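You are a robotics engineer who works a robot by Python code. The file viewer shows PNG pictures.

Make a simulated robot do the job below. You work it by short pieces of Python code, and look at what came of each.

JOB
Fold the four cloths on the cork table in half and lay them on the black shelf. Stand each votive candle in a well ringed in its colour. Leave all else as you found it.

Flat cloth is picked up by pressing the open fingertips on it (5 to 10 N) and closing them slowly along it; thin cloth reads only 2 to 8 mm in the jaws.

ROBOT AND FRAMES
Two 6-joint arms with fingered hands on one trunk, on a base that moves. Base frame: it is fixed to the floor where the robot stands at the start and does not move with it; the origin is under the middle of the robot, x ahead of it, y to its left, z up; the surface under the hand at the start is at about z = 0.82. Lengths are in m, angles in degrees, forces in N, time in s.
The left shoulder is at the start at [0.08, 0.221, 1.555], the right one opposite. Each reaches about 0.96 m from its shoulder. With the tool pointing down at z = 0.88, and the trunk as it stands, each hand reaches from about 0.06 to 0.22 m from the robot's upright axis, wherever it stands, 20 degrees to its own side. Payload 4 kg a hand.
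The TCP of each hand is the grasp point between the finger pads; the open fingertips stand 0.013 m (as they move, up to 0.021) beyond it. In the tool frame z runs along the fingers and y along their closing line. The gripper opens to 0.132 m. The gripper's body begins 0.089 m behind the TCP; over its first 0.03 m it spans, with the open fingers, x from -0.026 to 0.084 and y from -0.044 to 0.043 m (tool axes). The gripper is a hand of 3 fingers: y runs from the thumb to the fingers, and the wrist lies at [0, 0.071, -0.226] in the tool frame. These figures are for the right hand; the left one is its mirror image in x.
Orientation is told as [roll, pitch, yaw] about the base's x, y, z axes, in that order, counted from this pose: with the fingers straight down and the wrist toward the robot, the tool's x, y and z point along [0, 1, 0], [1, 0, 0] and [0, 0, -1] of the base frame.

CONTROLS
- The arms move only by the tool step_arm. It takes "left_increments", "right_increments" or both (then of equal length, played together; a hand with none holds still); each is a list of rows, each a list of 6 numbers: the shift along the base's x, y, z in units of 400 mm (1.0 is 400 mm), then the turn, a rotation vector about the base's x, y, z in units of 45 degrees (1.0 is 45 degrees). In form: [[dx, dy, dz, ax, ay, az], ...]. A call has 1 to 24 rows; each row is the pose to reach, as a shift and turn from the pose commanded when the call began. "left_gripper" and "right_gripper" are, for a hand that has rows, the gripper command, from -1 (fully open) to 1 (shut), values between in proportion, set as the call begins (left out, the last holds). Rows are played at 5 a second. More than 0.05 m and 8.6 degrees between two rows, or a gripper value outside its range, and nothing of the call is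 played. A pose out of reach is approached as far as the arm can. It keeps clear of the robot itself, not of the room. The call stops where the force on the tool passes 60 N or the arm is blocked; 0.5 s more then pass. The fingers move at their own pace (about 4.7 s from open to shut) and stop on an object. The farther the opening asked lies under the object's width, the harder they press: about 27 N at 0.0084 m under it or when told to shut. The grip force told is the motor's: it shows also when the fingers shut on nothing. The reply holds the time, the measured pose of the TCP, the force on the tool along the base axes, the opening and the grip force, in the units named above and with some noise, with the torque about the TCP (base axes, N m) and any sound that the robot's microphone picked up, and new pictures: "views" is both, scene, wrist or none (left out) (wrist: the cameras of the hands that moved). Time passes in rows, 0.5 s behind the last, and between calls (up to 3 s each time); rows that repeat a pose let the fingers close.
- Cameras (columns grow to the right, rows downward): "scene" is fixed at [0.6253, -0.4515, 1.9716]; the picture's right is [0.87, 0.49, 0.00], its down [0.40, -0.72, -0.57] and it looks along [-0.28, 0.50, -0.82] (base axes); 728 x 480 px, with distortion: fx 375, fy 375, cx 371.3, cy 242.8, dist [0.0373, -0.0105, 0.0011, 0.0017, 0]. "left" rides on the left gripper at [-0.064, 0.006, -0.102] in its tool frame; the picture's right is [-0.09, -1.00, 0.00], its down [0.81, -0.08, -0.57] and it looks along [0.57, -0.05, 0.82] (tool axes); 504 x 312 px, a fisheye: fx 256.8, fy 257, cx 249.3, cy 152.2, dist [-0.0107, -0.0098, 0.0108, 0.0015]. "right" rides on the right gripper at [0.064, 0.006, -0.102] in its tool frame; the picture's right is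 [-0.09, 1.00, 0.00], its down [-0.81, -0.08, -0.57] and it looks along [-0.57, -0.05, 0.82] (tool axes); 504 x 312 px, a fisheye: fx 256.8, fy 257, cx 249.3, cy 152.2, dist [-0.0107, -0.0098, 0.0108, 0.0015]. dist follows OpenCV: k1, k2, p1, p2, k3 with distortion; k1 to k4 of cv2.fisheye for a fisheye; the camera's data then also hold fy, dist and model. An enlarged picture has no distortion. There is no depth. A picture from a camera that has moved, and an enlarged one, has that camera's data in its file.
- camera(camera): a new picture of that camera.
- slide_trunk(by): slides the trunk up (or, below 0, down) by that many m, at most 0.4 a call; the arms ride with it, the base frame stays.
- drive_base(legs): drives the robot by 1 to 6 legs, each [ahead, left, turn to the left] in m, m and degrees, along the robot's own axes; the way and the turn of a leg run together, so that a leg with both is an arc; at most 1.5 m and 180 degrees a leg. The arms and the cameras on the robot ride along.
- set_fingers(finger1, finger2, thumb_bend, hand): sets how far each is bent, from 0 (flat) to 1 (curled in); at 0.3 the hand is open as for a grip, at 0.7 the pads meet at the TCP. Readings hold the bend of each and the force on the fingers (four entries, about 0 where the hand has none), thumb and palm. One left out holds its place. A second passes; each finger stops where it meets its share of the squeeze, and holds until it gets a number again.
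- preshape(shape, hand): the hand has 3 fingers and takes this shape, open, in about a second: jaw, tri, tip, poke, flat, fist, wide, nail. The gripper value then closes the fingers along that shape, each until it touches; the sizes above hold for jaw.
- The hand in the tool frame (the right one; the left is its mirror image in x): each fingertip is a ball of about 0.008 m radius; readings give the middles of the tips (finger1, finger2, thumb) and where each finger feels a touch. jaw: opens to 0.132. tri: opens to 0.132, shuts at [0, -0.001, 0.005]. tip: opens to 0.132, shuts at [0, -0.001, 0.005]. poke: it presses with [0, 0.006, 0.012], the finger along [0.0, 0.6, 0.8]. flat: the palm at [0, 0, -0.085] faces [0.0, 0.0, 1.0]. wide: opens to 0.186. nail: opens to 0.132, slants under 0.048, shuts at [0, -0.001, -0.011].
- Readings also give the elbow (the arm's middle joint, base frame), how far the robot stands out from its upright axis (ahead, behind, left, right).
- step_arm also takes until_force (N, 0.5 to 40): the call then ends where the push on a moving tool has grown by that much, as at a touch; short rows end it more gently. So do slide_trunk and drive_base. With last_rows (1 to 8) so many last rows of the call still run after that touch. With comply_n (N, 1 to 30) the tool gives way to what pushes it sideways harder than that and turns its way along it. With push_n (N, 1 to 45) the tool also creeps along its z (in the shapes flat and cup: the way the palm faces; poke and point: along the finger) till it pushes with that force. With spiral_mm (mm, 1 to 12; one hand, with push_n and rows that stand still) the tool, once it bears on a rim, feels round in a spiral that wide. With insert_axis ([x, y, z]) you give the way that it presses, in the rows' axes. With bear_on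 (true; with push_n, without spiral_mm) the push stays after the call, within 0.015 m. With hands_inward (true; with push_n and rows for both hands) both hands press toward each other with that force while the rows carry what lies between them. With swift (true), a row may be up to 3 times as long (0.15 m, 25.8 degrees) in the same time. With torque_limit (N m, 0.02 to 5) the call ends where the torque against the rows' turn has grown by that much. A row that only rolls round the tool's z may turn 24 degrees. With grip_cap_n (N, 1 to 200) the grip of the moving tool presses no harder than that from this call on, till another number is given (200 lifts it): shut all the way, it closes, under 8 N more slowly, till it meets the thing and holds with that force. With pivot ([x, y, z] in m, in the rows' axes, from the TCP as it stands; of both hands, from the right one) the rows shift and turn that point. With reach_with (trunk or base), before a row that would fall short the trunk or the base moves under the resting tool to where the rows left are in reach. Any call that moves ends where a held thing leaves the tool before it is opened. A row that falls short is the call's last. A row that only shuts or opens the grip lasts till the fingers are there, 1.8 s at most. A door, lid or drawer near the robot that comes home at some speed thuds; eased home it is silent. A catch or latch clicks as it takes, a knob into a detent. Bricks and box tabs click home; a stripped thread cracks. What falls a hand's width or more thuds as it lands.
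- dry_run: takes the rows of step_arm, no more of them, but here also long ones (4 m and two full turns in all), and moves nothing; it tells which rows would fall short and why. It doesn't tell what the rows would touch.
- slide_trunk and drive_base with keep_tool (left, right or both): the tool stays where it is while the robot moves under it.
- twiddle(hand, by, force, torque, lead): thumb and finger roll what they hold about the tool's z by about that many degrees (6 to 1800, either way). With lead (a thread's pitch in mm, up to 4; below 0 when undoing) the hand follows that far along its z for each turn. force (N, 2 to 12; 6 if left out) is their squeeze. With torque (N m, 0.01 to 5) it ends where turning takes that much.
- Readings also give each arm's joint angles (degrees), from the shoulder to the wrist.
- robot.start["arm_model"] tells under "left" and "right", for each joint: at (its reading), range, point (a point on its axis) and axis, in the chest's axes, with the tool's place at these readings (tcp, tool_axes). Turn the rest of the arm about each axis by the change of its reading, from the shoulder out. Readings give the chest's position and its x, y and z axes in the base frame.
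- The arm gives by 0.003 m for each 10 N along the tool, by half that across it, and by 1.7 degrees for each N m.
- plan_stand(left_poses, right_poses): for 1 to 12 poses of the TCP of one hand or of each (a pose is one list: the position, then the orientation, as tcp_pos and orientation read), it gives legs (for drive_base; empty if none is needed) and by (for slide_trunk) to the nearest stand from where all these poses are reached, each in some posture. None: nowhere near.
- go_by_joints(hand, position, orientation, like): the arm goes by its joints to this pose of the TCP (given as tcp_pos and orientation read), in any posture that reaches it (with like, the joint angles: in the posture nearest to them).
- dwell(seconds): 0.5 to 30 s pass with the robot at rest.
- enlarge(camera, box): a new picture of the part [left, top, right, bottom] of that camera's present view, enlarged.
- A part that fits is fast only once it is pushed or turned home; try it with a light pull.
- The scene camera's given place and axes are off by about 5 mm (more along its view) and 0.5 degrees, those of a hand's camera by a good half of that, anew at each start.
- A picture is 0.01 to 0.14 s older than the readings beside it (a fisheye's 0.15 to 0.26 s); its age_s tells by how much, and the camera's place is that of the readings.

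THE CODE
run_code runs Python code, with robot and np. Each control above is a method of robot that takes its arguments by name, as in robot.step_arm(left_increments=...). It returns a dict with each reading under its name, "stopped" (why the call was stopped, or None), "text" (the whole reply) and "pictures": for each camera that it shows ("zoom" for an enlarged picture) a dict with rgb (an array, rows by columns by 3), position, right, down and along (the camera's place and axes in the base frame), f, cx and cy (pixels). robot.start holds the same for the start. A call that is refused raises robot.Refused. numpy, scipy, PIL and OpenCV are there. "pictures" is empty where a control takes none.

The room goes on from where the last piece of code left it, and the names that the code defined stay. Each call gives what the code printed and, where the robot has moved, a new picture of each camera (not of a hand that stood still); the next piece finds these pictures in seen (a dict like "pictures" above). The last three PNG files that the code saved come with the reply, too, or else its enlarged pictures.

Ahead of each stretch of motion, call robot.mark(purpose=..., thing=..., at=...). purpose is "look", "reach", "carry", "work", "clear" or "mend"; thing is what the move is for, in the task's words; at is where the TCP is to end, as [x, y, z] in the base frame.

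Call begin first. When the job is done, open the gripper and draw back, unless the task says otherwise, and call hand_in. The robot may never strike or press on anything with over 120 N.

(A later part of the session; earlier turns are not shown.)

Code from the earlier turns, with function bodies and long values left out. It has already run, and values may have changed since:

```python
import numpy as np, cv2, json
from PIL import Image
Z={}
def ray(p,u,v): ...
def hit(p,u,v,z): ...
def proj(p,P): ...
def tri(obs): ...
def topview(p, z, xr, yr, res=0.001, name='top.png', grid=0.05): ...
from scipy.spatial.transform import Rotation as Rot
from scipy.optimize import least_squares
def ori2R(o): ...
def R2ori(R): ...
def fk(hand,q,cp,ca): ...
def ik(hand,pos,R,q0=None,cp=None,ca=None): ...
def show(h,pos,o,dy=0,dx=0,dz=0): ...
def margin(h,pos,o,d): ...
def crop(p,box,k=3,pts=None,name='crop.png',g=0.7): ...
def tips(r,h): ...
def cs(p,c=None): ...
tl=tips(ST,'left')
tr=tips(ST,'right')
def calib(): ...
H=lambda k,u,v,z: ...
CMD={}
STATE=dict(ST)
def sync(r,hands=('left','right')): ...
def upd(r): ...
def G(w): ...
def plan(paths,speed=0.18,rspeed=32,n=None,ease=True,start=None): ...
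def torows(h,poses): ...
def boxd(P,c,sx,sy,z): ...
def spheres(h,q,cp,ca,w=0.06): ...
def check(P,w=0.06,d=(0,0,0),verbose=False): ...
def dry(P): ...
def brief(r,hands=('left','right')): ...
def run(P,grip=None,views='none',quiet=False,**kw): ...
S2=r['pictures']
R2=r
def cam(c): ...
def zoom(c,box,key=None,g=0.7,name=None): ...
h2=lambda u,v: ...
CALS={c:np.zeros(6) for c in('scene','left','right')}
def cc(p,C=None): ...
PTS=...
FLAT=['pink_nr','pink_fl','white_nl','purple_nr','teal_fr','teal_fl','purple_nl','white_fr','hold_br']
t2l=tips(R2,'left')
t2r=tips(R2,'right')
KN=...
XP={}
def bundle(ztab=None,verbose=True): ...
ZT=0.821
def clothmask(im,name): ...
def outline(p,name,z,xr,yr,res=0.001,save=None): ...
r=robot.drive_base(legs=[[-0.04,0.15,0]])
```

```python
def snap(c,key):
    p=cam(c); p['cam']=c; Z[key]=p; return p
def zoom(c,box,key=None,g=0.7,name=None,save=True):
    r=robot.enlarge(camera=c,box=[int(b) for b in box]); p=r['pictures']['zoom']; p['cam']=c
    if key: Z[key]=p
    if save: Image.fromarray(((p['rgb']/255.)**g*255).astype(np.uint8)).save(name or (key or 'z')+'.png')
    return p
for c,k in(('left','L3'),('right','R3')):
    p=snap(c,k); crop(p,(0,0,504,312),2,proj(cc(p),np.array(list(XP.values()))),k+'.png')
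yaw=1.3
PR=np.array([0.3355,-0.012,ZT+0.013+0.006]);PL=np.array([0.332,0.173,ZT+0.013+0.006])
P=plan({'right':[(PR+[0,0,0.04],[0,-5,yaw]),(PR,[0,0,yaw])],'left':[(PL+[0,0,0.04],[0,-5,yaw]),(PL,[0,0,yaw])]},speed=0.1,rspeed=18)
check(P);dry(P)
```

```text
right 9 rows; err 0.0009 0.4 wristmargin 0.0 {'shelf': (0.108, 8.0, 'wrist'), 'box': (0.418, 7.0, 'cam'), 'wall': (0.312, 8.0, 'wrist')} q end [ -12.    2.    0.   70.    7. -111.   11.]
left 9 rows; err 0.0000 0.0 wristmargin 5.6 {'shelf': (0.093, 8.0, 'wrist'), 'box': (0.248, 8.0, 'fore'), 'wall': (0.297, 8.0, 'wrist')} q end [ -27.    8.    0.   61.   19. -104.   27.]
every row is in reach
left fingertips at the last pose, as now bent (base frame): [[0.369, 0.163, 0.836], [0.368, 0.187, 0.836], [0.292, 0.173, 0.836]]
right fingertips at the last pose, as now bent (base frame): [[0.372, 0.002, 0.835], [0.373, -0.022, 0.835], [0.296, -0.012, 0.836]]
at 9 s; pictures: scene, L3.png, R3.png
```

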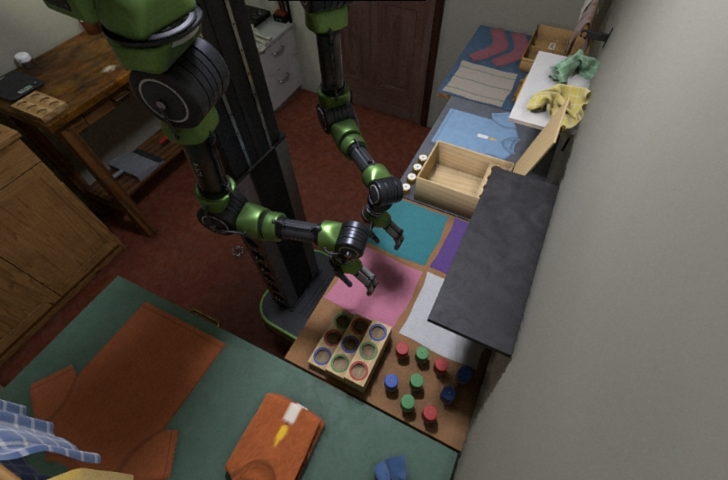

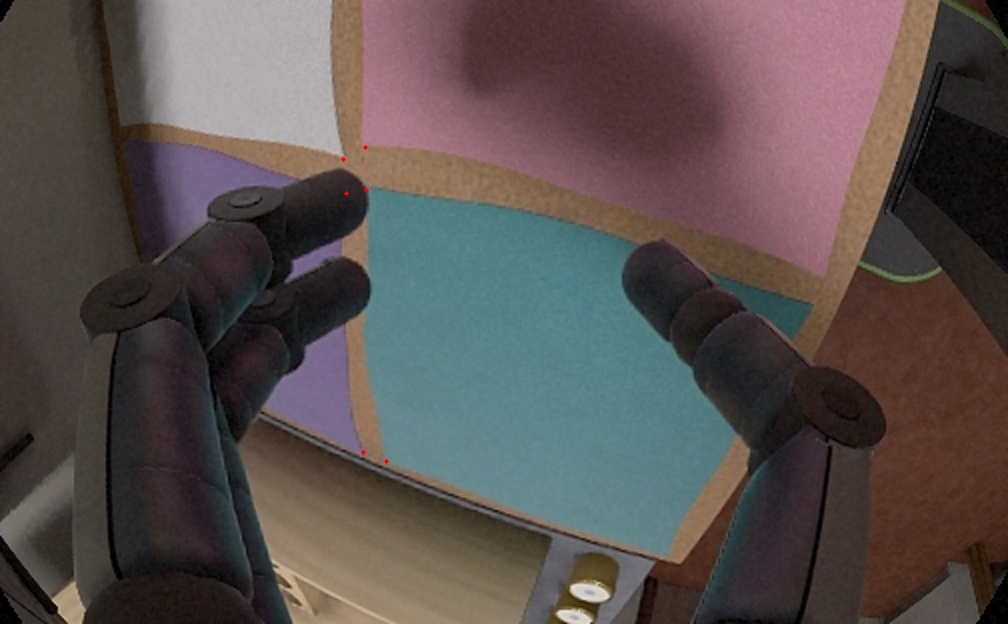

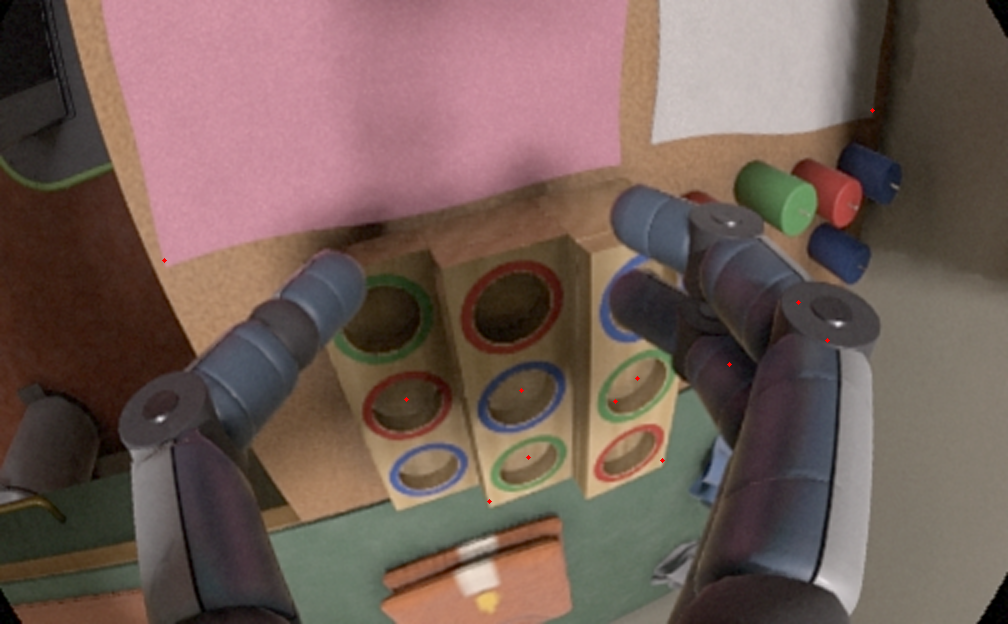

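```python
off=np.array([0,-0.002,0])
PR=PR+off;PL=PL+off
P=plan({'right':[(PR+[0,0,0.04],[0,-5.5,yaw]),(PR-[0,0,0.002],[0,0,yaw])],'left':[(PL+[0,0,0.04],[0,-5.5,yaw]),(PL-[0,0,0.002],[0,0,yaw])]},speed=0.1,rspeed=18)
r=run(P)
def still(hands,n): return {h:[CMD[h]]*n for h in hands}
B=('right','left')
r=run(still(B,6),push_n=7); print(r['text'])
```

```text
t 11.3 stopped None
  right [0.334, -0.0125, 0.8384] [-0.1, 0.1, 1.5] F [0.3, 0.1, 1.0] w 0.0602 gf 0.1 ff [0.0, 0.0, 0.0, 0.0, 0.0, 0.0] | cmd [ 0.3355 -0.014   0.838 ]
  left [0.3313, 0.172, 0.8386] [0.0, -0.1, 1.4] F [-0.3, 0.4, 0.5] w 0.0595 gf 0.1 ff [0.0, 0.0, 0.0, 0.0, 0.0, 0.0] | cmd [0.332 0.171 0.838]
t 13.1 stopped None
  right [0.3347, -0.0124, 0.8351] [-0.1, -0.3, 1.5] F [-1.9, 0.7, 9.3] w 0.0597 gf 0.1 ff [0.1, 0.0, 0.0, 0.1, 0.1, 0.0] | cmd [ 0.3355 -0.014   0.838 ]
  left [0.3318, 0.1722, 0.8348] [0.1, -0.2, 1.4] F [-0.2, 2.0, 8.4] w 0.0593 gf 0.0 ff [0.1, 0.0, 0.0, 0.1, 0.0, 0.0] | cmd [0.332 0.171 0.838]
time: 13.1
left_tcp_pos: [0.3318, 0.1722, 0.8348]
left_orientation: [0.1, -0.2, 1.4]
left_force: [-0.2, 2.0, 8.4]
left_mean force: [-0.44, 1.2, 5.49]
left_wrist_torque: [0.06, 0.06, 0.0]
left_opening: 0.0593
left_gripper_force: 0.0
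left_shape: jaw
left_bend: [0.52, 0.52, 0.52]
left_finger forces: [0.1, 0.0, 0.0, 0.1, 0.0, 0.0]
left_fingertips: [[-0.0119, 0.0377, 0.004], [0.0118, 0.0368, 0.0055], [-0.0003, -0.0393, 0.0045]]
left_joint angles: [-27.1, 9.2, 0.0, 59.2, 18.7, -103.4, 26.9]
left_elbow: [0.126, 0.326, 1.221]
right_tcp_pos: [0.3347, -0.0124, 0.8351]
right_orientation: [-0.1, -0.3, 1.5]
right_force: [-1.9, 0.7, 9.3]
right_mean force: [-0.36, 0.64, 4.54]
right_wrist_torque: [-0.06, -0.14, 0.0]
right_opening: 0.0597
right_gripper_force: 0.1
right_shape: jaw
right_bend: [0.52, 0.52, 0.51]
right_finger forces: [0.1, 0.0, 0.0, 0.1, 0.1, 0.0]
right_fingertips: [[0.0125, 0.0367, 0.0052], [-0.0114, 0.0372, 0.005], [-0.0005, -0.0398, 0.0039]]
right_joint angles: [-11.8, 3.0, 0.0, 67.5, 6.3, -109.5, 10.6]
right_elbow: [0.096, -0.06, 1.212]
left joints allow a turn about the tool's z of: [210.0, -140.0]
right joints allow a turn about the tool's z of: [160.0, -180.0]
trunk travel left (down, up): [-0.837, 0.003]
robot x, y, heading: [-0.038, 0.149, -0.1]
stands out: [0.51, 0.29, 0.3, 0.33]
chest position: [-0.0328, 0.1288, 1.5876]
chest axes: [[1.0, 0.0002, -0.0048], [-0.0002, 0.9999, 0.0128], [0.0048, -0.0128, 0.9999]]
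at 13 s; pictures: scene, right, left
```

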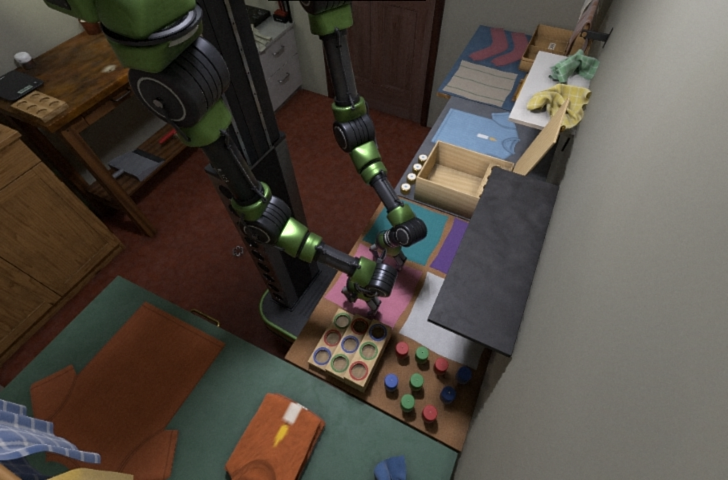

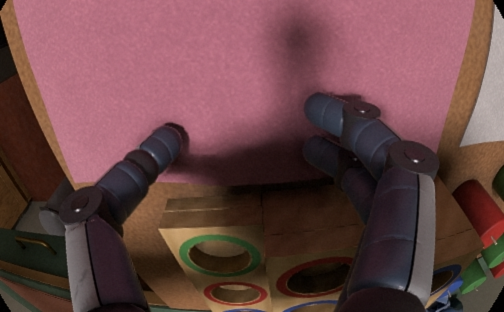

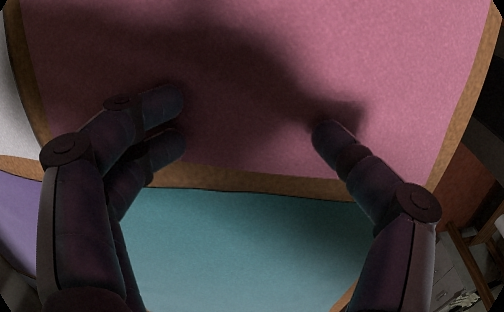

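```python
robot.mark(purpose='work',thing='pink cloth',at=[0.334,0.08,0.835])
r=run(still(B,13),grip=1,push_n=7); print(r['left_fingertips'],r['right_fingertips'],r['left_bend'],r['right_bend'])
```

```text
t 17.2 stopped stopped in row 1 (left hand): the held thing left the tool; the commanded pose is now the measured one
  right [0.335, -0.0127, 0.8332] [-0.1, 0.0, 1.5] F [-0.8, 0.9, 1.7] w 0.009 gf 27.5 ff [0.1, 0.1, 0.0, 0.1, 0.0, 0.1] | cmd [ 0.335  -0.0127  0.8332]
  left [0.3305, 0.1714, 0.8341] [0.0, -0.2, 1.4] F [-0.8, 0.6, 3.3] w 0.0 gf 0.0 ff [0.0, 0.1, 0.0, 0.0, 0.0, 0.1] | cmd [0.3305 0.1714 0.8341]
[[-0.0124, -0.0014, 0.0051], [0.0118, 0.0026, 0.0043], [0.0002, -0.0063, 0.003]] [[0.0126, 0.0098, 0.002], [-0.0113, 0.009, 0.003], [0.0007, -0.0011, -0.0011]] [0.73, 0.72, 0.72] [0.7, 0.7, 0.8]
at 17 s; pictures: scene, right, left
```

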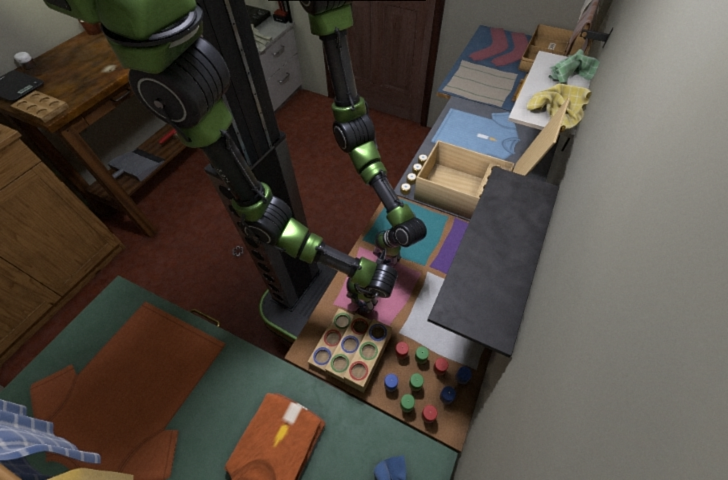

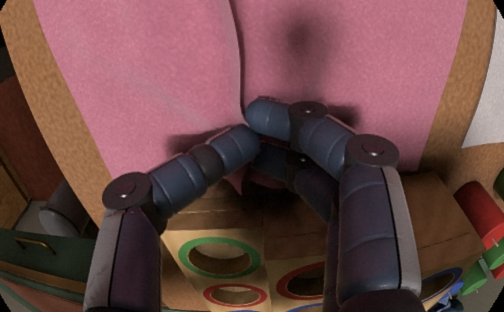

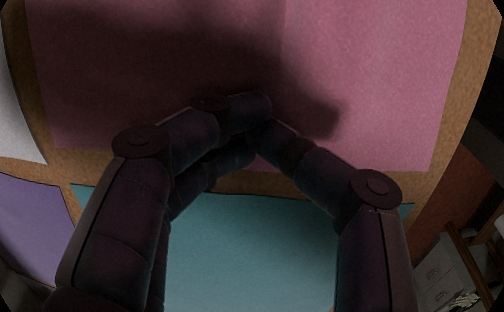

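```python
print(r['text'])
zoom('right',[130,0,380,230],'z1',g=0.6);zoom('left',[130,0,380,230],'z2',g=0.45);zoom('scene',[310,225,440,335],'z3')
```

```text
time: 17.2
left_tcp_pos: [0.3305, 0.1714, 0.8341]
left_orientation: [0.0, -0.2, 1.4]
left_force: [-0.8, 0.6, 3.3]
left_wrist_torque: [-0.01, 0.05, -0.01]
left_opening: 0.0
left_gripper_force: 0.0
left_shape: jaw
left_bend: [0.73, 0.72, 0.72]
left_finger forces: [0.0, 0.1, 0.0, 0.0, 0.0, 0.1]
left_fingertips: [[-0.0124, -0.0014, 0.0051], [0.0118, 0.0026, 0.0043], [0.0002, -0.0063, 0.003]]
left_joint angles: [-27.3, 8.9, 0.0, 59.5, 18.8, -103.4, 27.0]
left_elbow: [0.124, 0.326, 1.22]
right_tcp_pos: [0.335, -0.0127, 0.8332]
right_orientation: [-0.1, 0.0, 1.5]
right_force: [-0.8, 0.9, 1.7]
right_wrist_torque: [-0.06, -0.01, 0.02]
right_opening: 0.009
right_gripper_force: 27.5
right_shape: jaw
right_bend: [0.7, 0.7, 0.8]
right_finger forces: [0.1, 0.1, 0.0, 0.1, 0.0, 0.1]
right_fingertips: [[0.0126, 0.0098, 0.002], [-0.0113, 0.009, 0.003], [0.0007, -0.0011, -0.0011]]
right_joint angles: [-11.8, 3.3, 0.0, 66.8, 6.3, -109.4, 10.6]
right_elbow: [0.098, -0.06, 1.212]
left joints allow a turn about the tool's z of: [210.0, -140.0]
right joints allow a turn about the tool's z of: [160.0, -180.0]
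trunk travel left (down, up): [-0.837, 0.003]
robot x, y, heading: [-0.038, 0.149, -0.1]
stands out: [0.51, 0.29, 0.3, 0.33]
chest position: [-0.0316, 0.1282, 1.5874]
chest axes: [[1.0, 0.0003, -0.0056], [-0.0002, 0.9999, 0.0132], [0.0056, -0.0132, 0.9999]]
stopped in row 1 (left hand): the held thing left the tool; the commanded pose is now the measured one
at 17 s; pictures: z1.png, z2.png, z3.png
```

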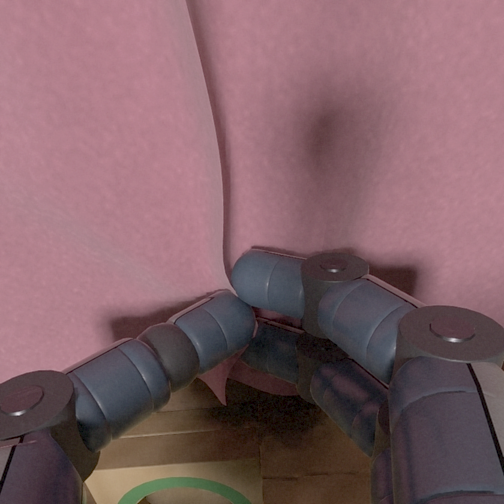

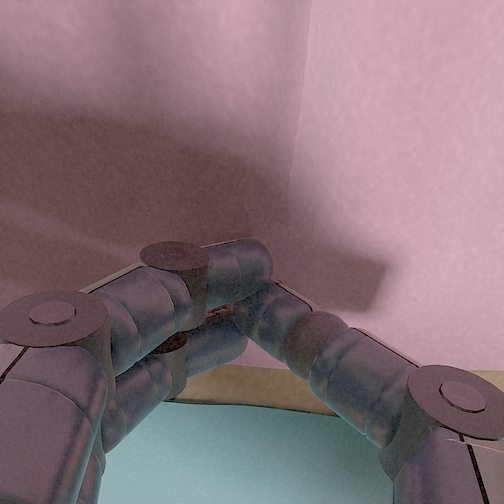

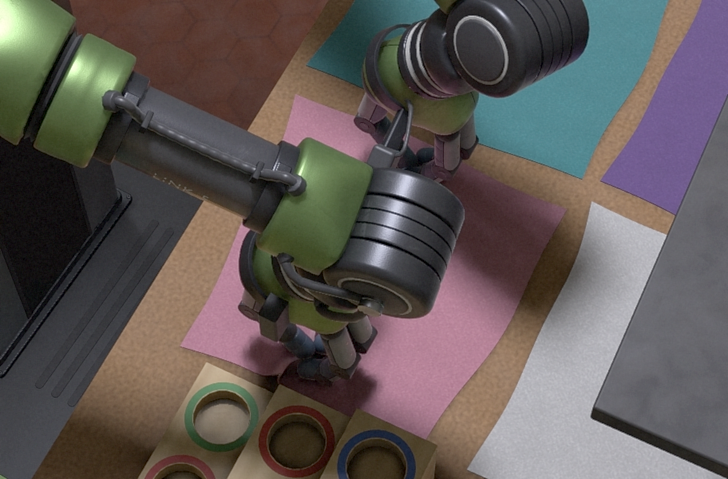

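```python
for n,(u,v) in dict(nl=(297,97),fl=(566,211),nr=(181,346)).items(): print(n,hit(cc(Z['z3']),u,v,ZT))
a=topview(cc(snap('left','L4')),ZT,(0.17,0.5),(0.03,0.25),0.0005,None,0.02)
b=topview(cc(snap('right','R4')),ZT,(0.17,0.5),(-0.08,0.14),0.0005,None,0.02)
Image.fromarray(((np.hstack([a,b])/255.)**0.6*255).astype(np.uint8)).save('top.png')
```

```text
nl [0.2099 0.1876 0.821 ]
fl [0.4538 0.1987 0.821 ]
nr [ 0.2483 -0.0522  0.821 ]
at 17 s; pictures: top.png
```

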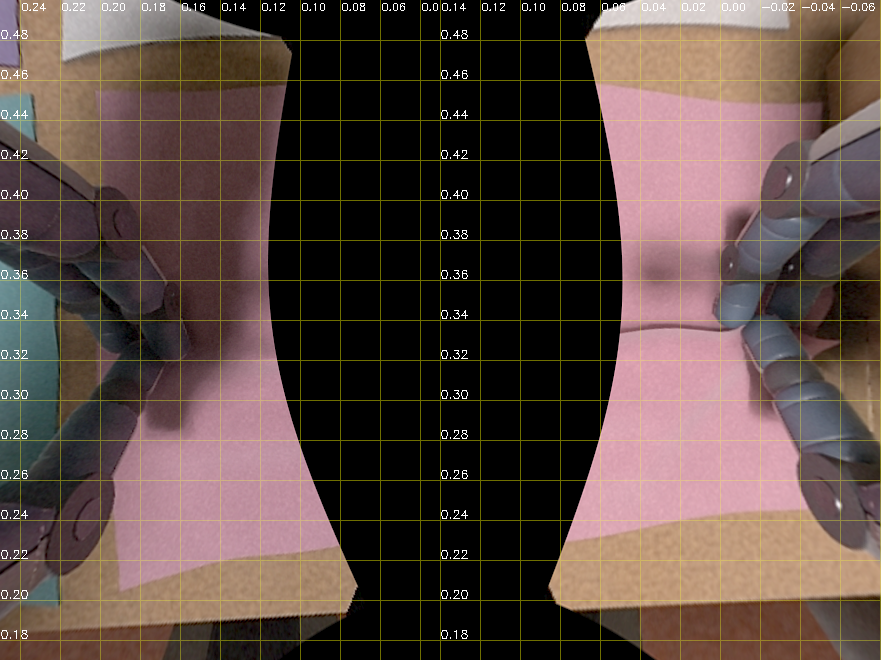

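```python
robot.mark(purpose='mend',thing='pink cloth',at=[0.322,0.169,0.835])
p0=CMD['left'][0].copy(); o=[0,0,2.0]
P=plan({'left':[(p0+[-0.001,0,0.008],o),([0.322,0.168,0.843],o),([0.322,0.168,0.8365],o)]},n=12,ease=False)
r=run(P,grip=G(0.06))
r=run(still(['left'],4),push_n=8)
r=run(still(['left'],3),grip=1,push_n=8); print(r['left_fingertips'],r['left_bend'],r['right_opening'],r['right_gripper_force'])
```

```text
t 20.1 stopped None
  left [0.3221, 0.1684, 0.8361] [0.1, -0.2, 1.9] F [-0.1, -0.1, 0.3] w 0.0598 gf 0.1 ff [0.0, 0.0, 0.0, 0.0, 0.1, 0.0] | cmd [0.322  0.168  0.8365]
t 21.1 stopped None
  left [0.3225, 0.1682, 0.8347] [0.2, -0.2, 1.9] F [-0.1, 1.2, 8.2] w 0.0604 gf 0.2 ff [0.2, 0.0, 0.0, 0.0, 0.0, 0.0] | cmd [0.322  0.168  0.8365]
t 24.6 stopped None
  left [0.3239, 0.1667, 0.8325] [-0.1, -0.4, 1.9] F [1.7, -2.0, 10.2] w 0.0134 gf 27.3 ff [0.0, 0.1, 0.0, 0.1, 0.0, 0.1] | cmd [0.322  0.168  0.8365]
[[-0.0117, 0.0055, 0.0034], [0.0124, 0.008, 0.0025], [0.0005, -0.0085, -0.0016]] [0.72, 0.71, 0.66] 0.0087 27.0
at 25 s; pictures: scene, left
```

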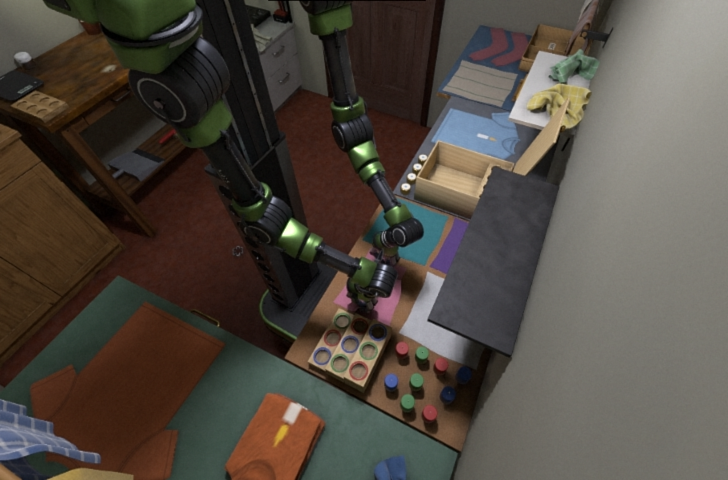

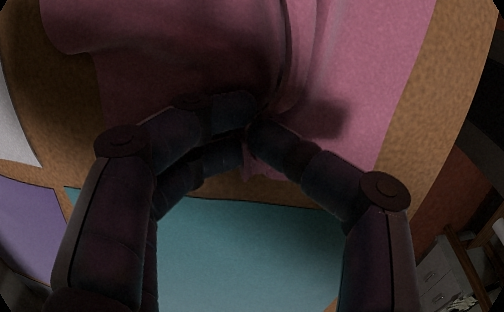

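```python
zoom('left',[0,0,504,230],'z2',g=0.45);zoom('scene',[310,225,440,335],'z3')
a=topview(cc(snap('left','L4')),ZT,(0.17,0.5),(0.03,0.25),0.0005,None,0.02)
b=topview(cc(snap('right','R4')),ZT,(0.17,0.5),(-0.08,0.14),0.0005,None,0.02)
Image.fromarray(((np.hstack([a,b])/255.)**0.6*255).astype(np.uint8)).save('top.png')
```

```text
at 25 s; pictures: z2.png, z3.png, top.png
```

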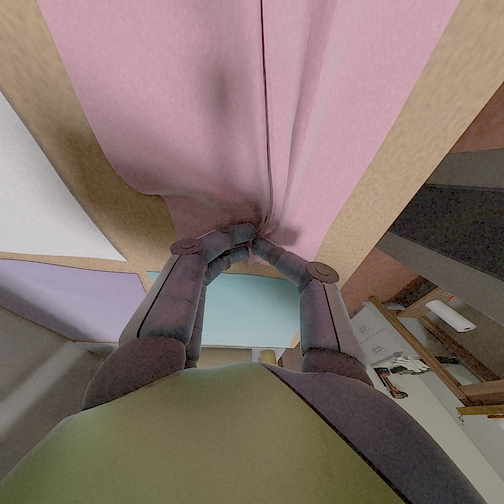

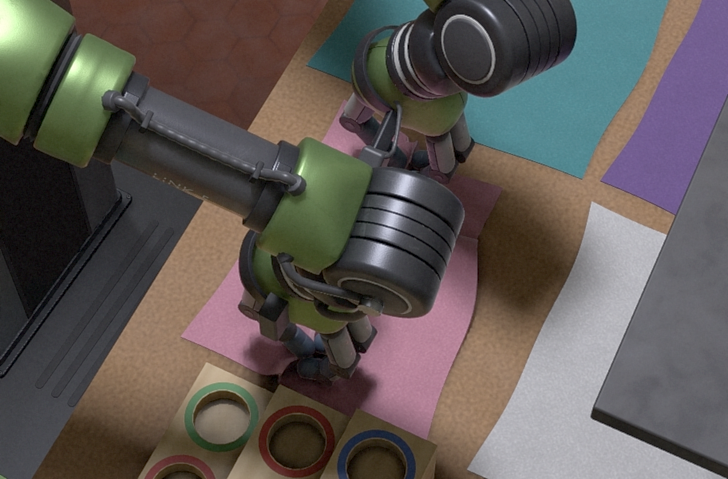

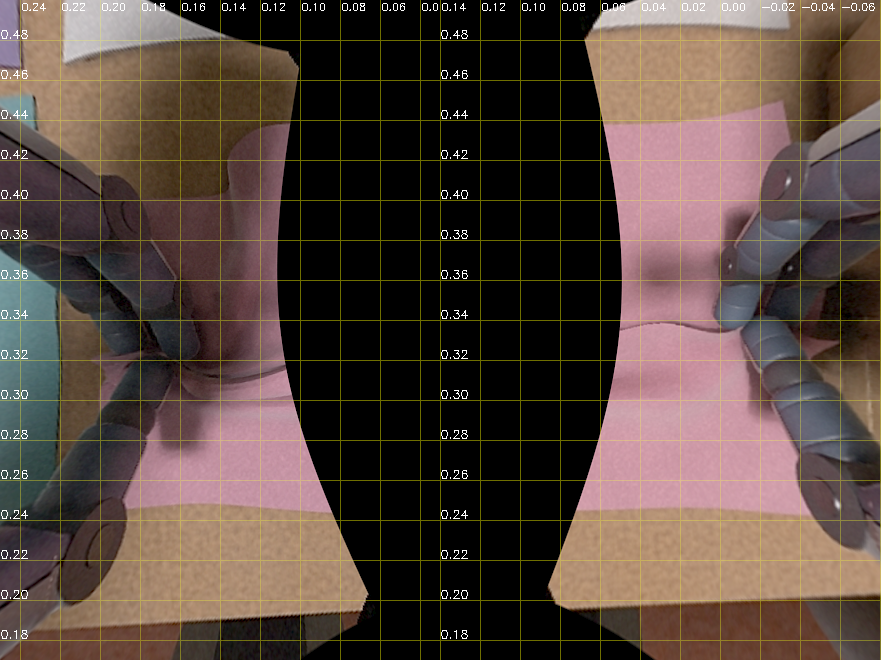

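```python
zoom('left',[190,20,340,200],'z1',g=0.4);zoom('right',[190,40,330,220],'z2',g=0.5);zoom('scene',[355,235,410,280],'z3',g=0.55)
```

```text
at 25 s; pictures: z1.png, z2.png, z3.png
```

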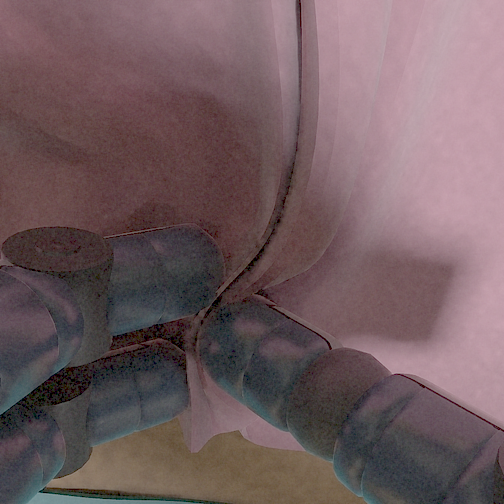

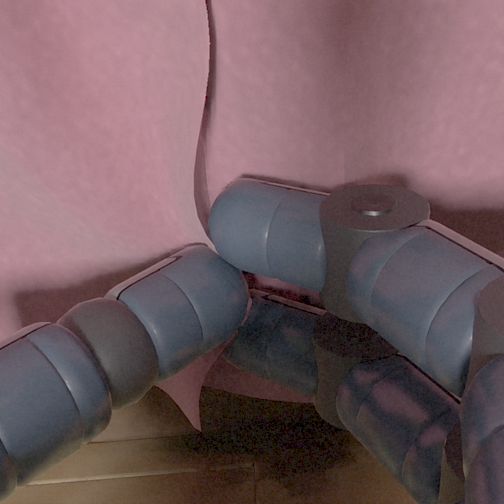

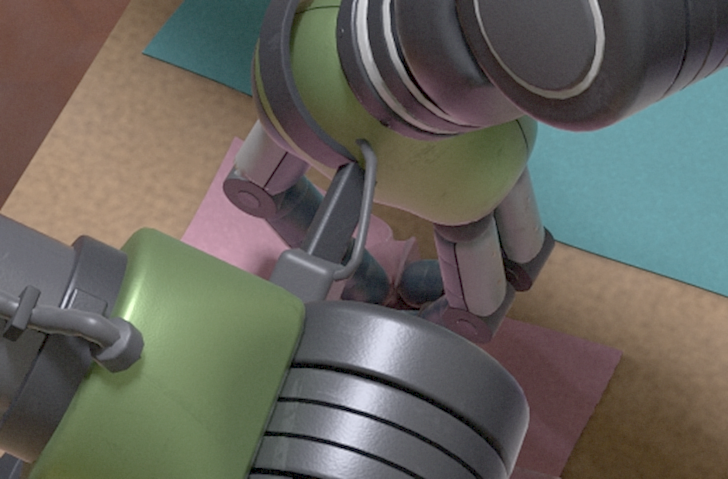

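```python
robot.mark(purpose='mend',thing='pink cloth',at=[0.324,0.167,0.835])
sync(r,['left'])
r=run(still(['left'],4),grip=G(0.06),push_n=5); print(r['left_fingertips'],r['left_bend'],r['right_opening'],r['right_gripper_force'])
def look_top(xr=(0.17,0.5),yl=(0.03,0.25),yr=(-0.08,0.14),z=ZT):
    a=topview(cc(snap('left','L4')),z,xr,yl,0.0005,None,0.02)
    b=topview(cc(snap('right','R4')),z,xr,yr,0.0005,None,0.02)
    Image.fromarray(((np.hstack([a,b])/255.)**0.6*255).astype(np.uint8)).save('top.png')
zoom('left',[100,0,400,230],'z2',g=0.45);zoom('scene',[310,225,440,335],'z3');look_top()
```

```text
t 27.2 stopped None
  left [0.3225, 0.1676, 0.8343] [0.1, -0.3, 1.9] F [-0.9, 0.8, 15.6] w 0.0602 gf 0.1 ff [0.0, 0.0, 0.1, 0.0, 0.0, 0.0] | cmd [0.3239 0.1667 0.8325]
[[-0.0123, 0.0375, 0.0049], [0.0128, 0.0407, 0.005], [0.0006, -0.0381, 0.0035]] [0.52, 0.5, 0.52] 0.0087 26.5
at 28 s; pictures: scene, left, z2.png, z3.png, top.png
```

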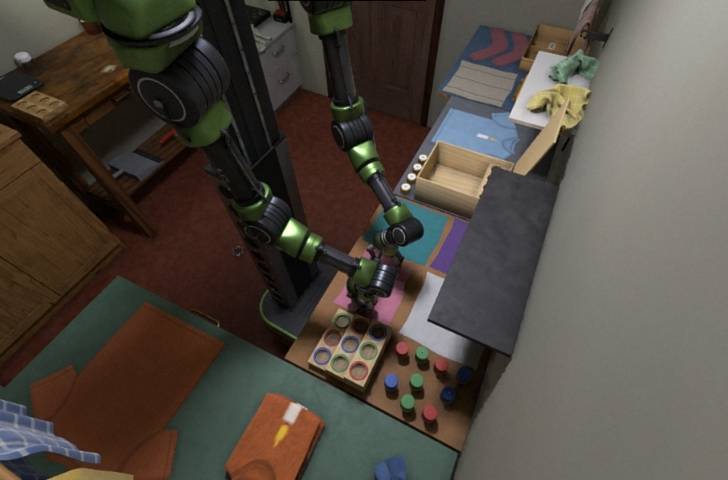

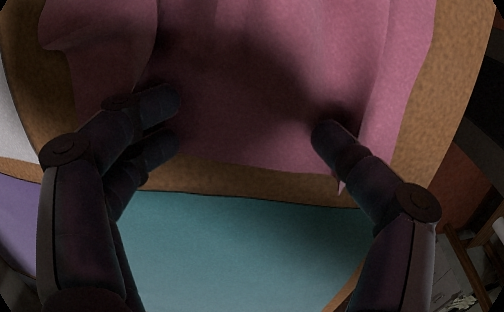

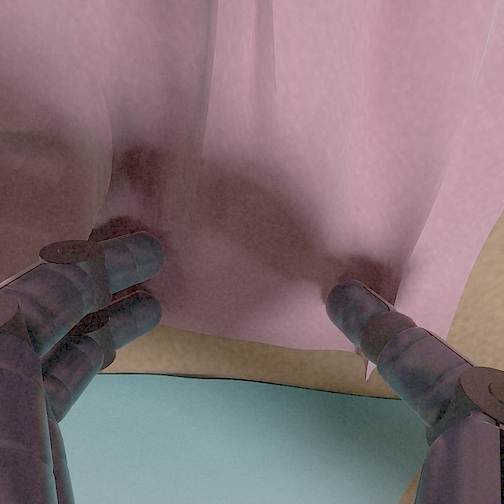

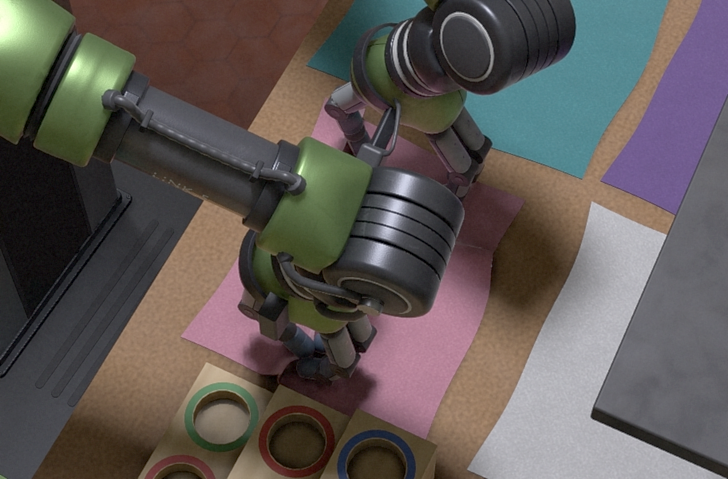

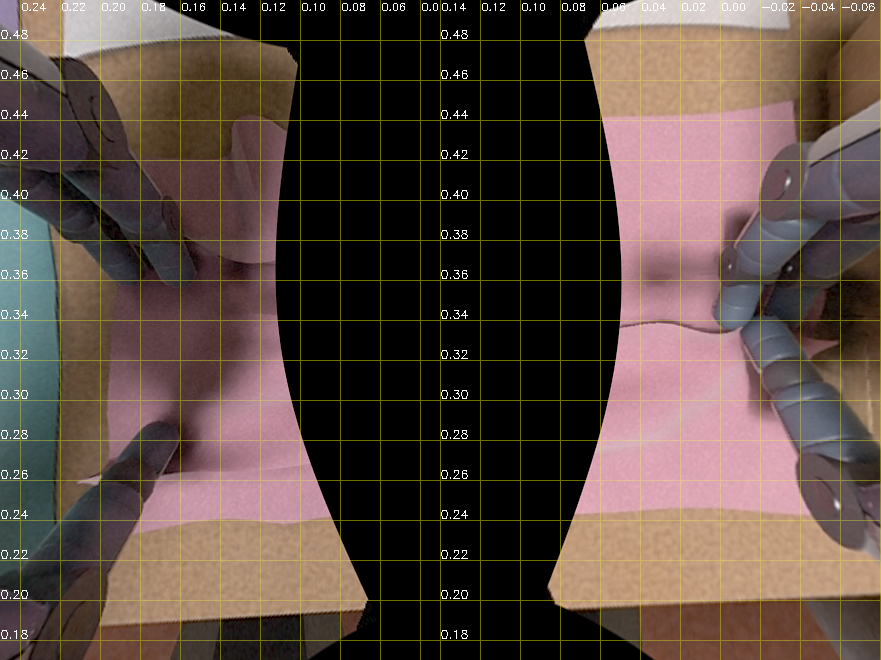

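```python
sync(r,['left'])
p0=CMD['left'][0].copy(); o=[0,0,2.0]
P={'left':[(p0+[0,0,0.008],ori2R(o))]*2}
r=run(P,quiet=True)
P=plan({'left':[([0.326,0.168,0.842],o),([0.326,0.168,0.8355],o)]},n=6,ease=False)
r=run(P,grip=G(0.034))
r=run(still(['left'],4),push_n=7)
r=run(still(['left'],2),grip=1,push_n=7); print(r['left_fingertips'],r['left_bend'],r['right_opening'],r['right_gripper_force'])
zoom('left',[100,0,400,230],'z2',g=0.45);zoom('scene',[310,225,440,335],'z3');look_top()
```

```text
t 30.8 stopped None
  left [0.3259, 0.1686, 0.8342] [-0.1, 0.0, 2.0] F [-1.7, 1.2, 12.2] w 0.0338 gf 0.0 ff [0.1, 0.0, 0.0, 0.0, 0.0, 0.1] | cmd [0.326  0.168  0.8355]
t 31.9 stopped None
  left [0.325, 0.1687, 0.8348] [-0.1, 0.1, 1.9] F [-3.0, -0.1, 8.1] w 0.0325 gf 0.0 ff [0.0, 0.0, 0.1, 0.0, 0.1, 0.0] | cmd [0.326  0.168  0.8355]
t 33.9 stopped None
  left [0.3261, 0.168, 0.8334] [-0.1, 0.1, 1.9] F [1.0, 0.0, 4.4] w 0.0094 gf 27.1 ff [0.1, 0.0, 0.0, 0.0, 0.0, 0.0] | cmd [0.326  0.168  0.8355]
[[-0.0119, 0.0119, 0.003], [0.0116, 0.0109, 0.0043], [0.0002, -0.0041, 0.0013]] [0.69, 0.69, 0.77] 0.0087 27.0
at 34 s; pictures: scene, left, z2.png, z3.png, top.png
```

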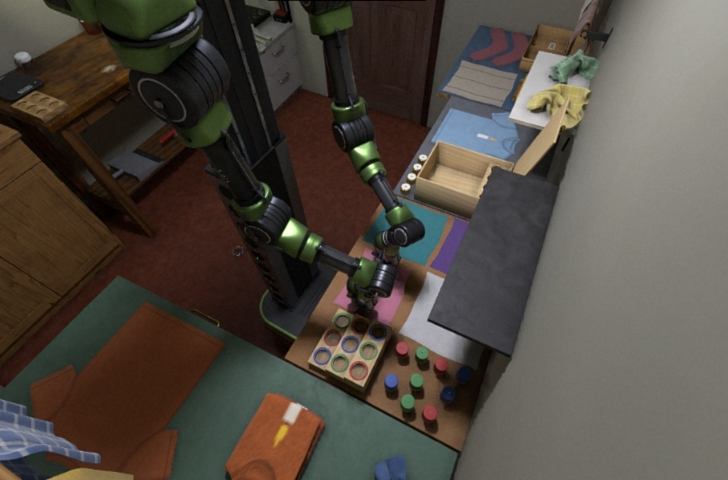

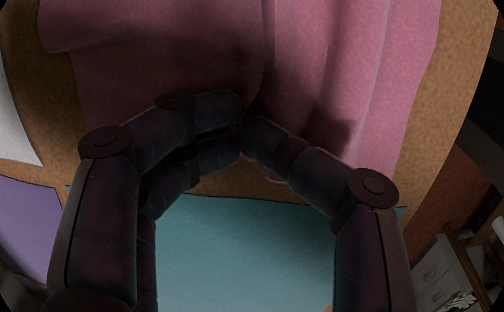

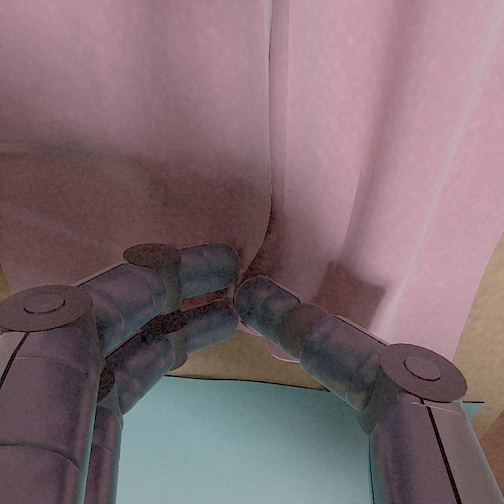

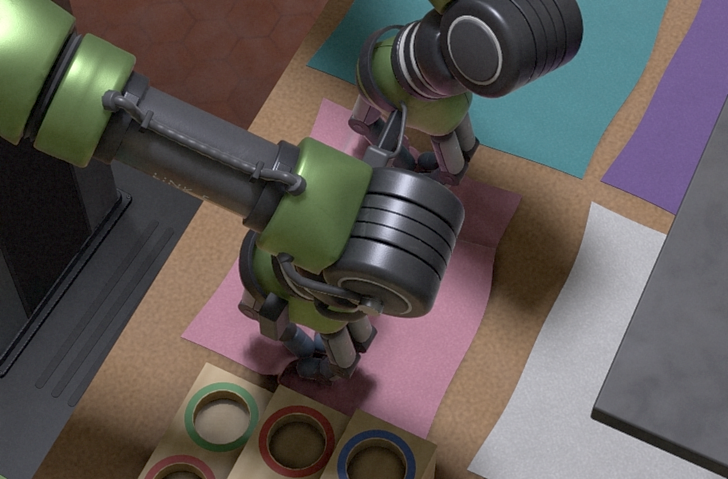

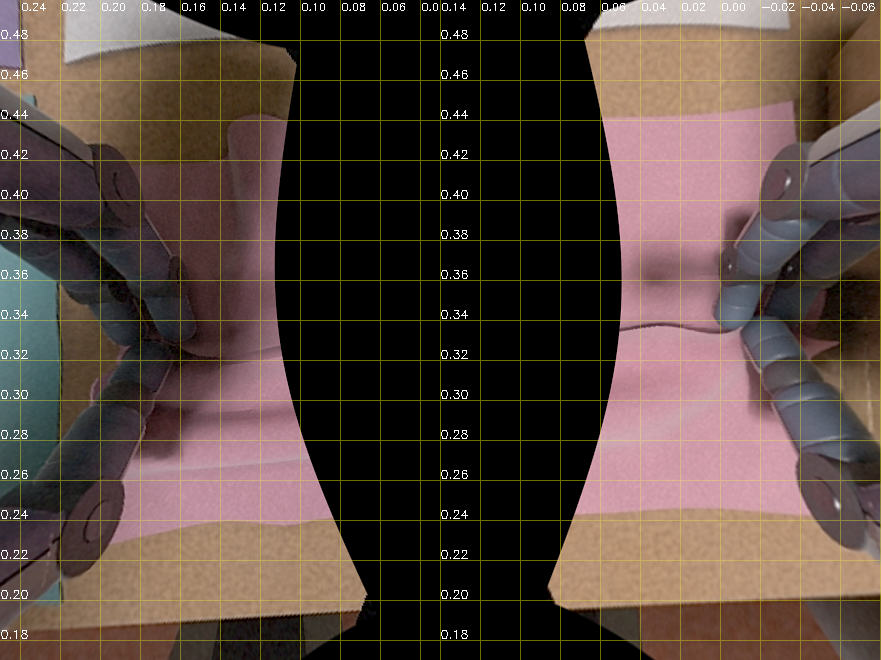

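```python
sync(r,['left']); sync(STATE,['right'])
def pair(c,pitch,half=0.092,yaw=3.3,roll=0):
    c=np.array(c,float); e=np.array([-np.sin(np.radians(yaw)),np.cos(np.radians(yaw)),0])
    return {'right':(c-half*e,[roll,pitch,yaw]),'left':(c+half*e,[-roll,pitch,yaw])}
def plan2(wps,**kw): return plan({h:[w[h] for w in wps] for h in B},**kw)
robot.mark(purpose='carry',thing='pink cloth',at=[0.45,0.08,1.27])
P=plan2([pair([0.331,0.078,0.885],-6,0.091,2.8),pair([0.345,0.079,0.98],-25),pair([0.39,0.08,1.12],-48),pair([0.46,0.082,1.27],-66)],speed=0.13,rspeed=24)
check(P,0.0);dry(P);print(len(P['left']))
```

```text
right 20 rows; err 0.0004 0.2 wristmargin 0.0 {'shelf': (0.112, 0.0, 'wrist'), 'box': (0.419, 0.0, 'cam'), 'wall': (0.277, 19.0, 'fing')} q end [ -16.   -9.    0.  143.   -6. -107.    9.]
left 20 rows; err 0.0000 0.0 wristmargin 4.4 {'shelf': (0.102, 0.0, 'wrist'), 'box': (0.249, 0.0, 'fore'), 'wall': (0.277, 19.0, 'fing')} q end [ -38.   -2.    0.  134.  -18. -111.   32.]
every row is in reach
left fingertips at the last pose, as now bent (base frame): [[0.462, 0.163, 1.278], [0.462, 0.187, 1.277], [0.453, 0.174, 1.264]]
right fingertips at the last pose, as now bent (base frame): [[0.472, 0.002, 1.277], [0.473, -0.022, 1.276], [0.464, -0.011, 1.269]]
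20
at 34 s; pictures: scene
```

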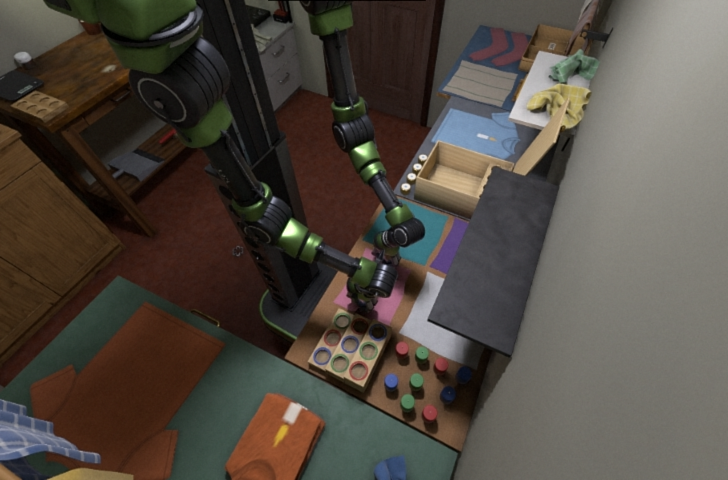

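```python
r=run(P,views='both')
zoom('scene',[300,150,520,380],'z3')
```

```text
t 38.5 stopped None
  right [0.4655, -0.0112, 1.2699] [0.1, -66.2, 3.2] F [-3.6, -0.9, -0.7] w 0.0063 gf 26.8 ff [0.0, 0.0, 0.1, 0.0, 0.1, 0.0] | cmd [ 0.4653 -0.0098  1.27  ]
  left [0.454, 0.1739, 1.2686] [0.5, -66.0, 2.8] F [-1.5, 1.0, -1.6] w 0.0065 gf 26.8 ff [0.1, 0.1, 0.0, 0.0, 0.0, 0.0] | cmd [0.4547 0.1738 1.27  ]
at 39 s; pictures: scene, right, left, z3.png
```

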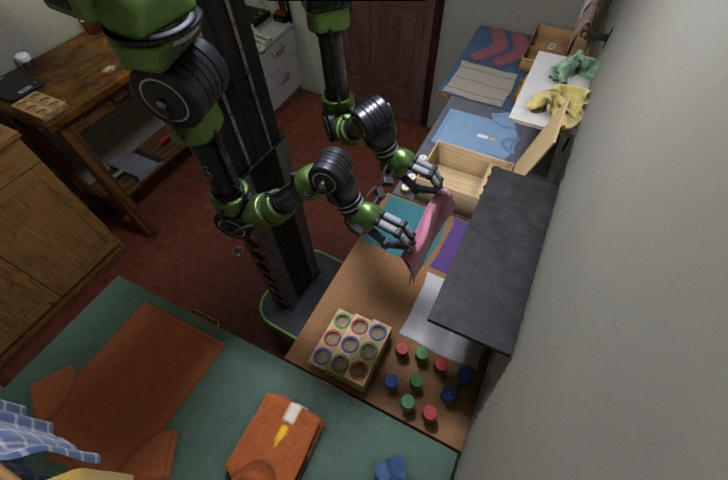

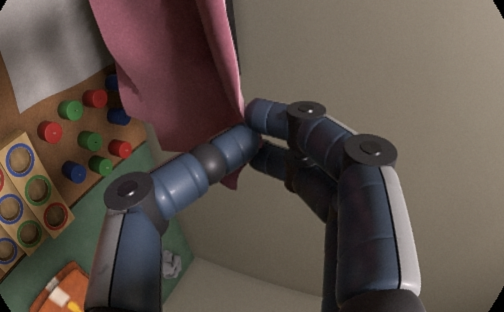

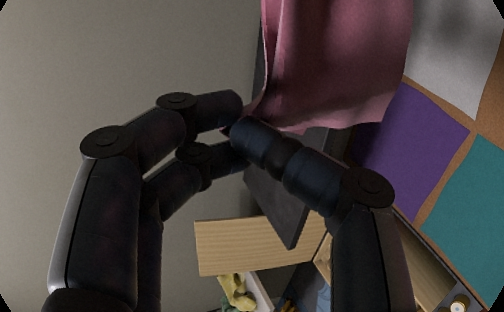

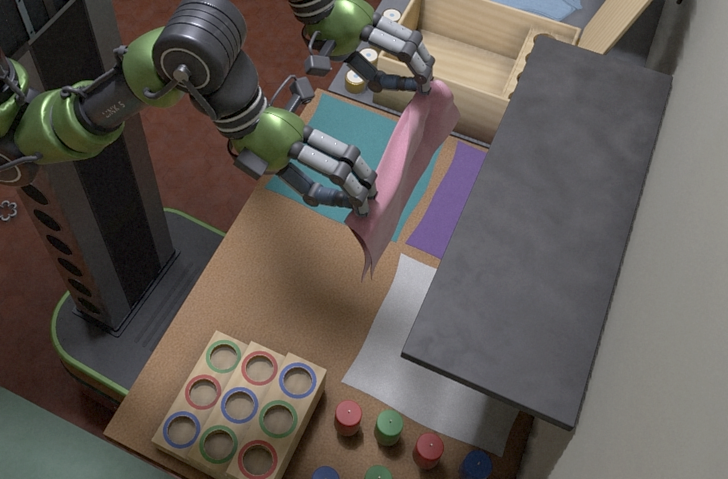

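```python
snap('left','L5');snap('right','R5')
zoom('left',[220,120,360,270],'L5z',g=0.5);zoom('scene',[370,165,480,300],'z3');zoom('left',[230,0,440,160],'L5y',g=0.55)
```

```text
at 39 s; pictures: L5z.png, z3.png, L5y.png
```

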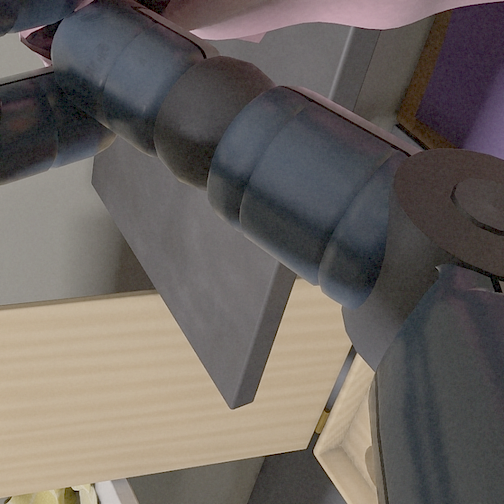

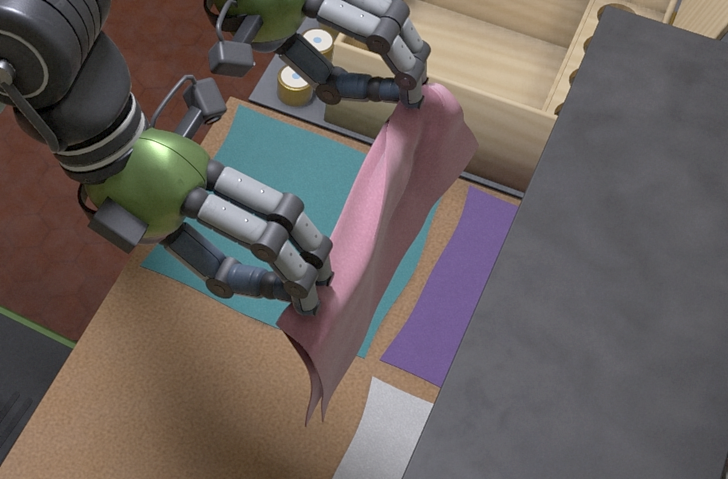

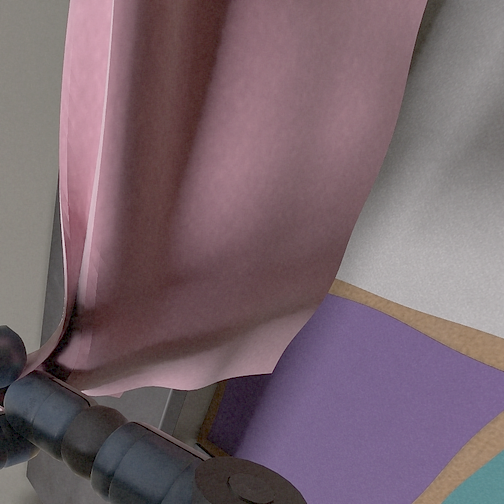

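```python
A,e=tri([(cc(Z['L5z']),231,409),(cc(Z['e']),219,174)]);print('front-left',A,e)
A2,e=tri([(cc(Z['L5z']),91,182),(cc(Z['e']),526,270)]);print('rear-left',A2,e)
o,d=ray(cc(Z['L5z']),253,402); t=((A-o)[:2]@d[:2])/(d[:2]@d[:2]); print('underside',o+t*d)
for h in (A[2],A2[2]): print([hit(cc(Z[k]),u,v,h) for k,u,v in[('d',138,94),('d',535,264),('e',219,174),('e',526,270)]])
print('corner left',tri([(cc(Z['L5y']),272,373),(cc(Z['z3']),478,146)]))
print('corner right',tri([(cc(Z['R5']),166,152),(cc(Z['z3']),306,428)]),tri([(cc(Z['R5']),166,152),(cc(Z['z3']),323,425)]))
```

```text
front-left [0.5313 0.4948 1.1173] [0.000161091595868814, 0.00016109159586888348]
rear-left [0.7286 0.5038 1.1203] [0.00027614200528775184, 0.0002761420052882514]
underside [0.5307 0.4951 1.103 ]
[array([ 0.564 , -0.0765,  1.1173]), array([ 0.763 , -0.0624,  1.1173]), array([0.5314, 0.4946, 1.1173]), array([0.7289, 0.5075, 1.1173])]
[array([ 0.5642, -0.0778,  1.1203]), array([ 0.7625, -0.0638,  1.1203]), array([0.5317, 0.4913, 1.1203]), array([0.7285, 0.5042, 1.1203])]
corner left (array([0.4895, 0.218 , 1.1523]), [0.031065453271403292, 0.031065453271403268])
corner right (array([ 0.4961, -0.0519,  1.1844]), [0.00026793897448725864, 0.00026793897448718757]) (array([ 0.501 , -0.0488,  1.1849]), [0.0053803313155485364, 0.005380331315548481])
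at 39 s; pictures: none, as the robot has not moved
```

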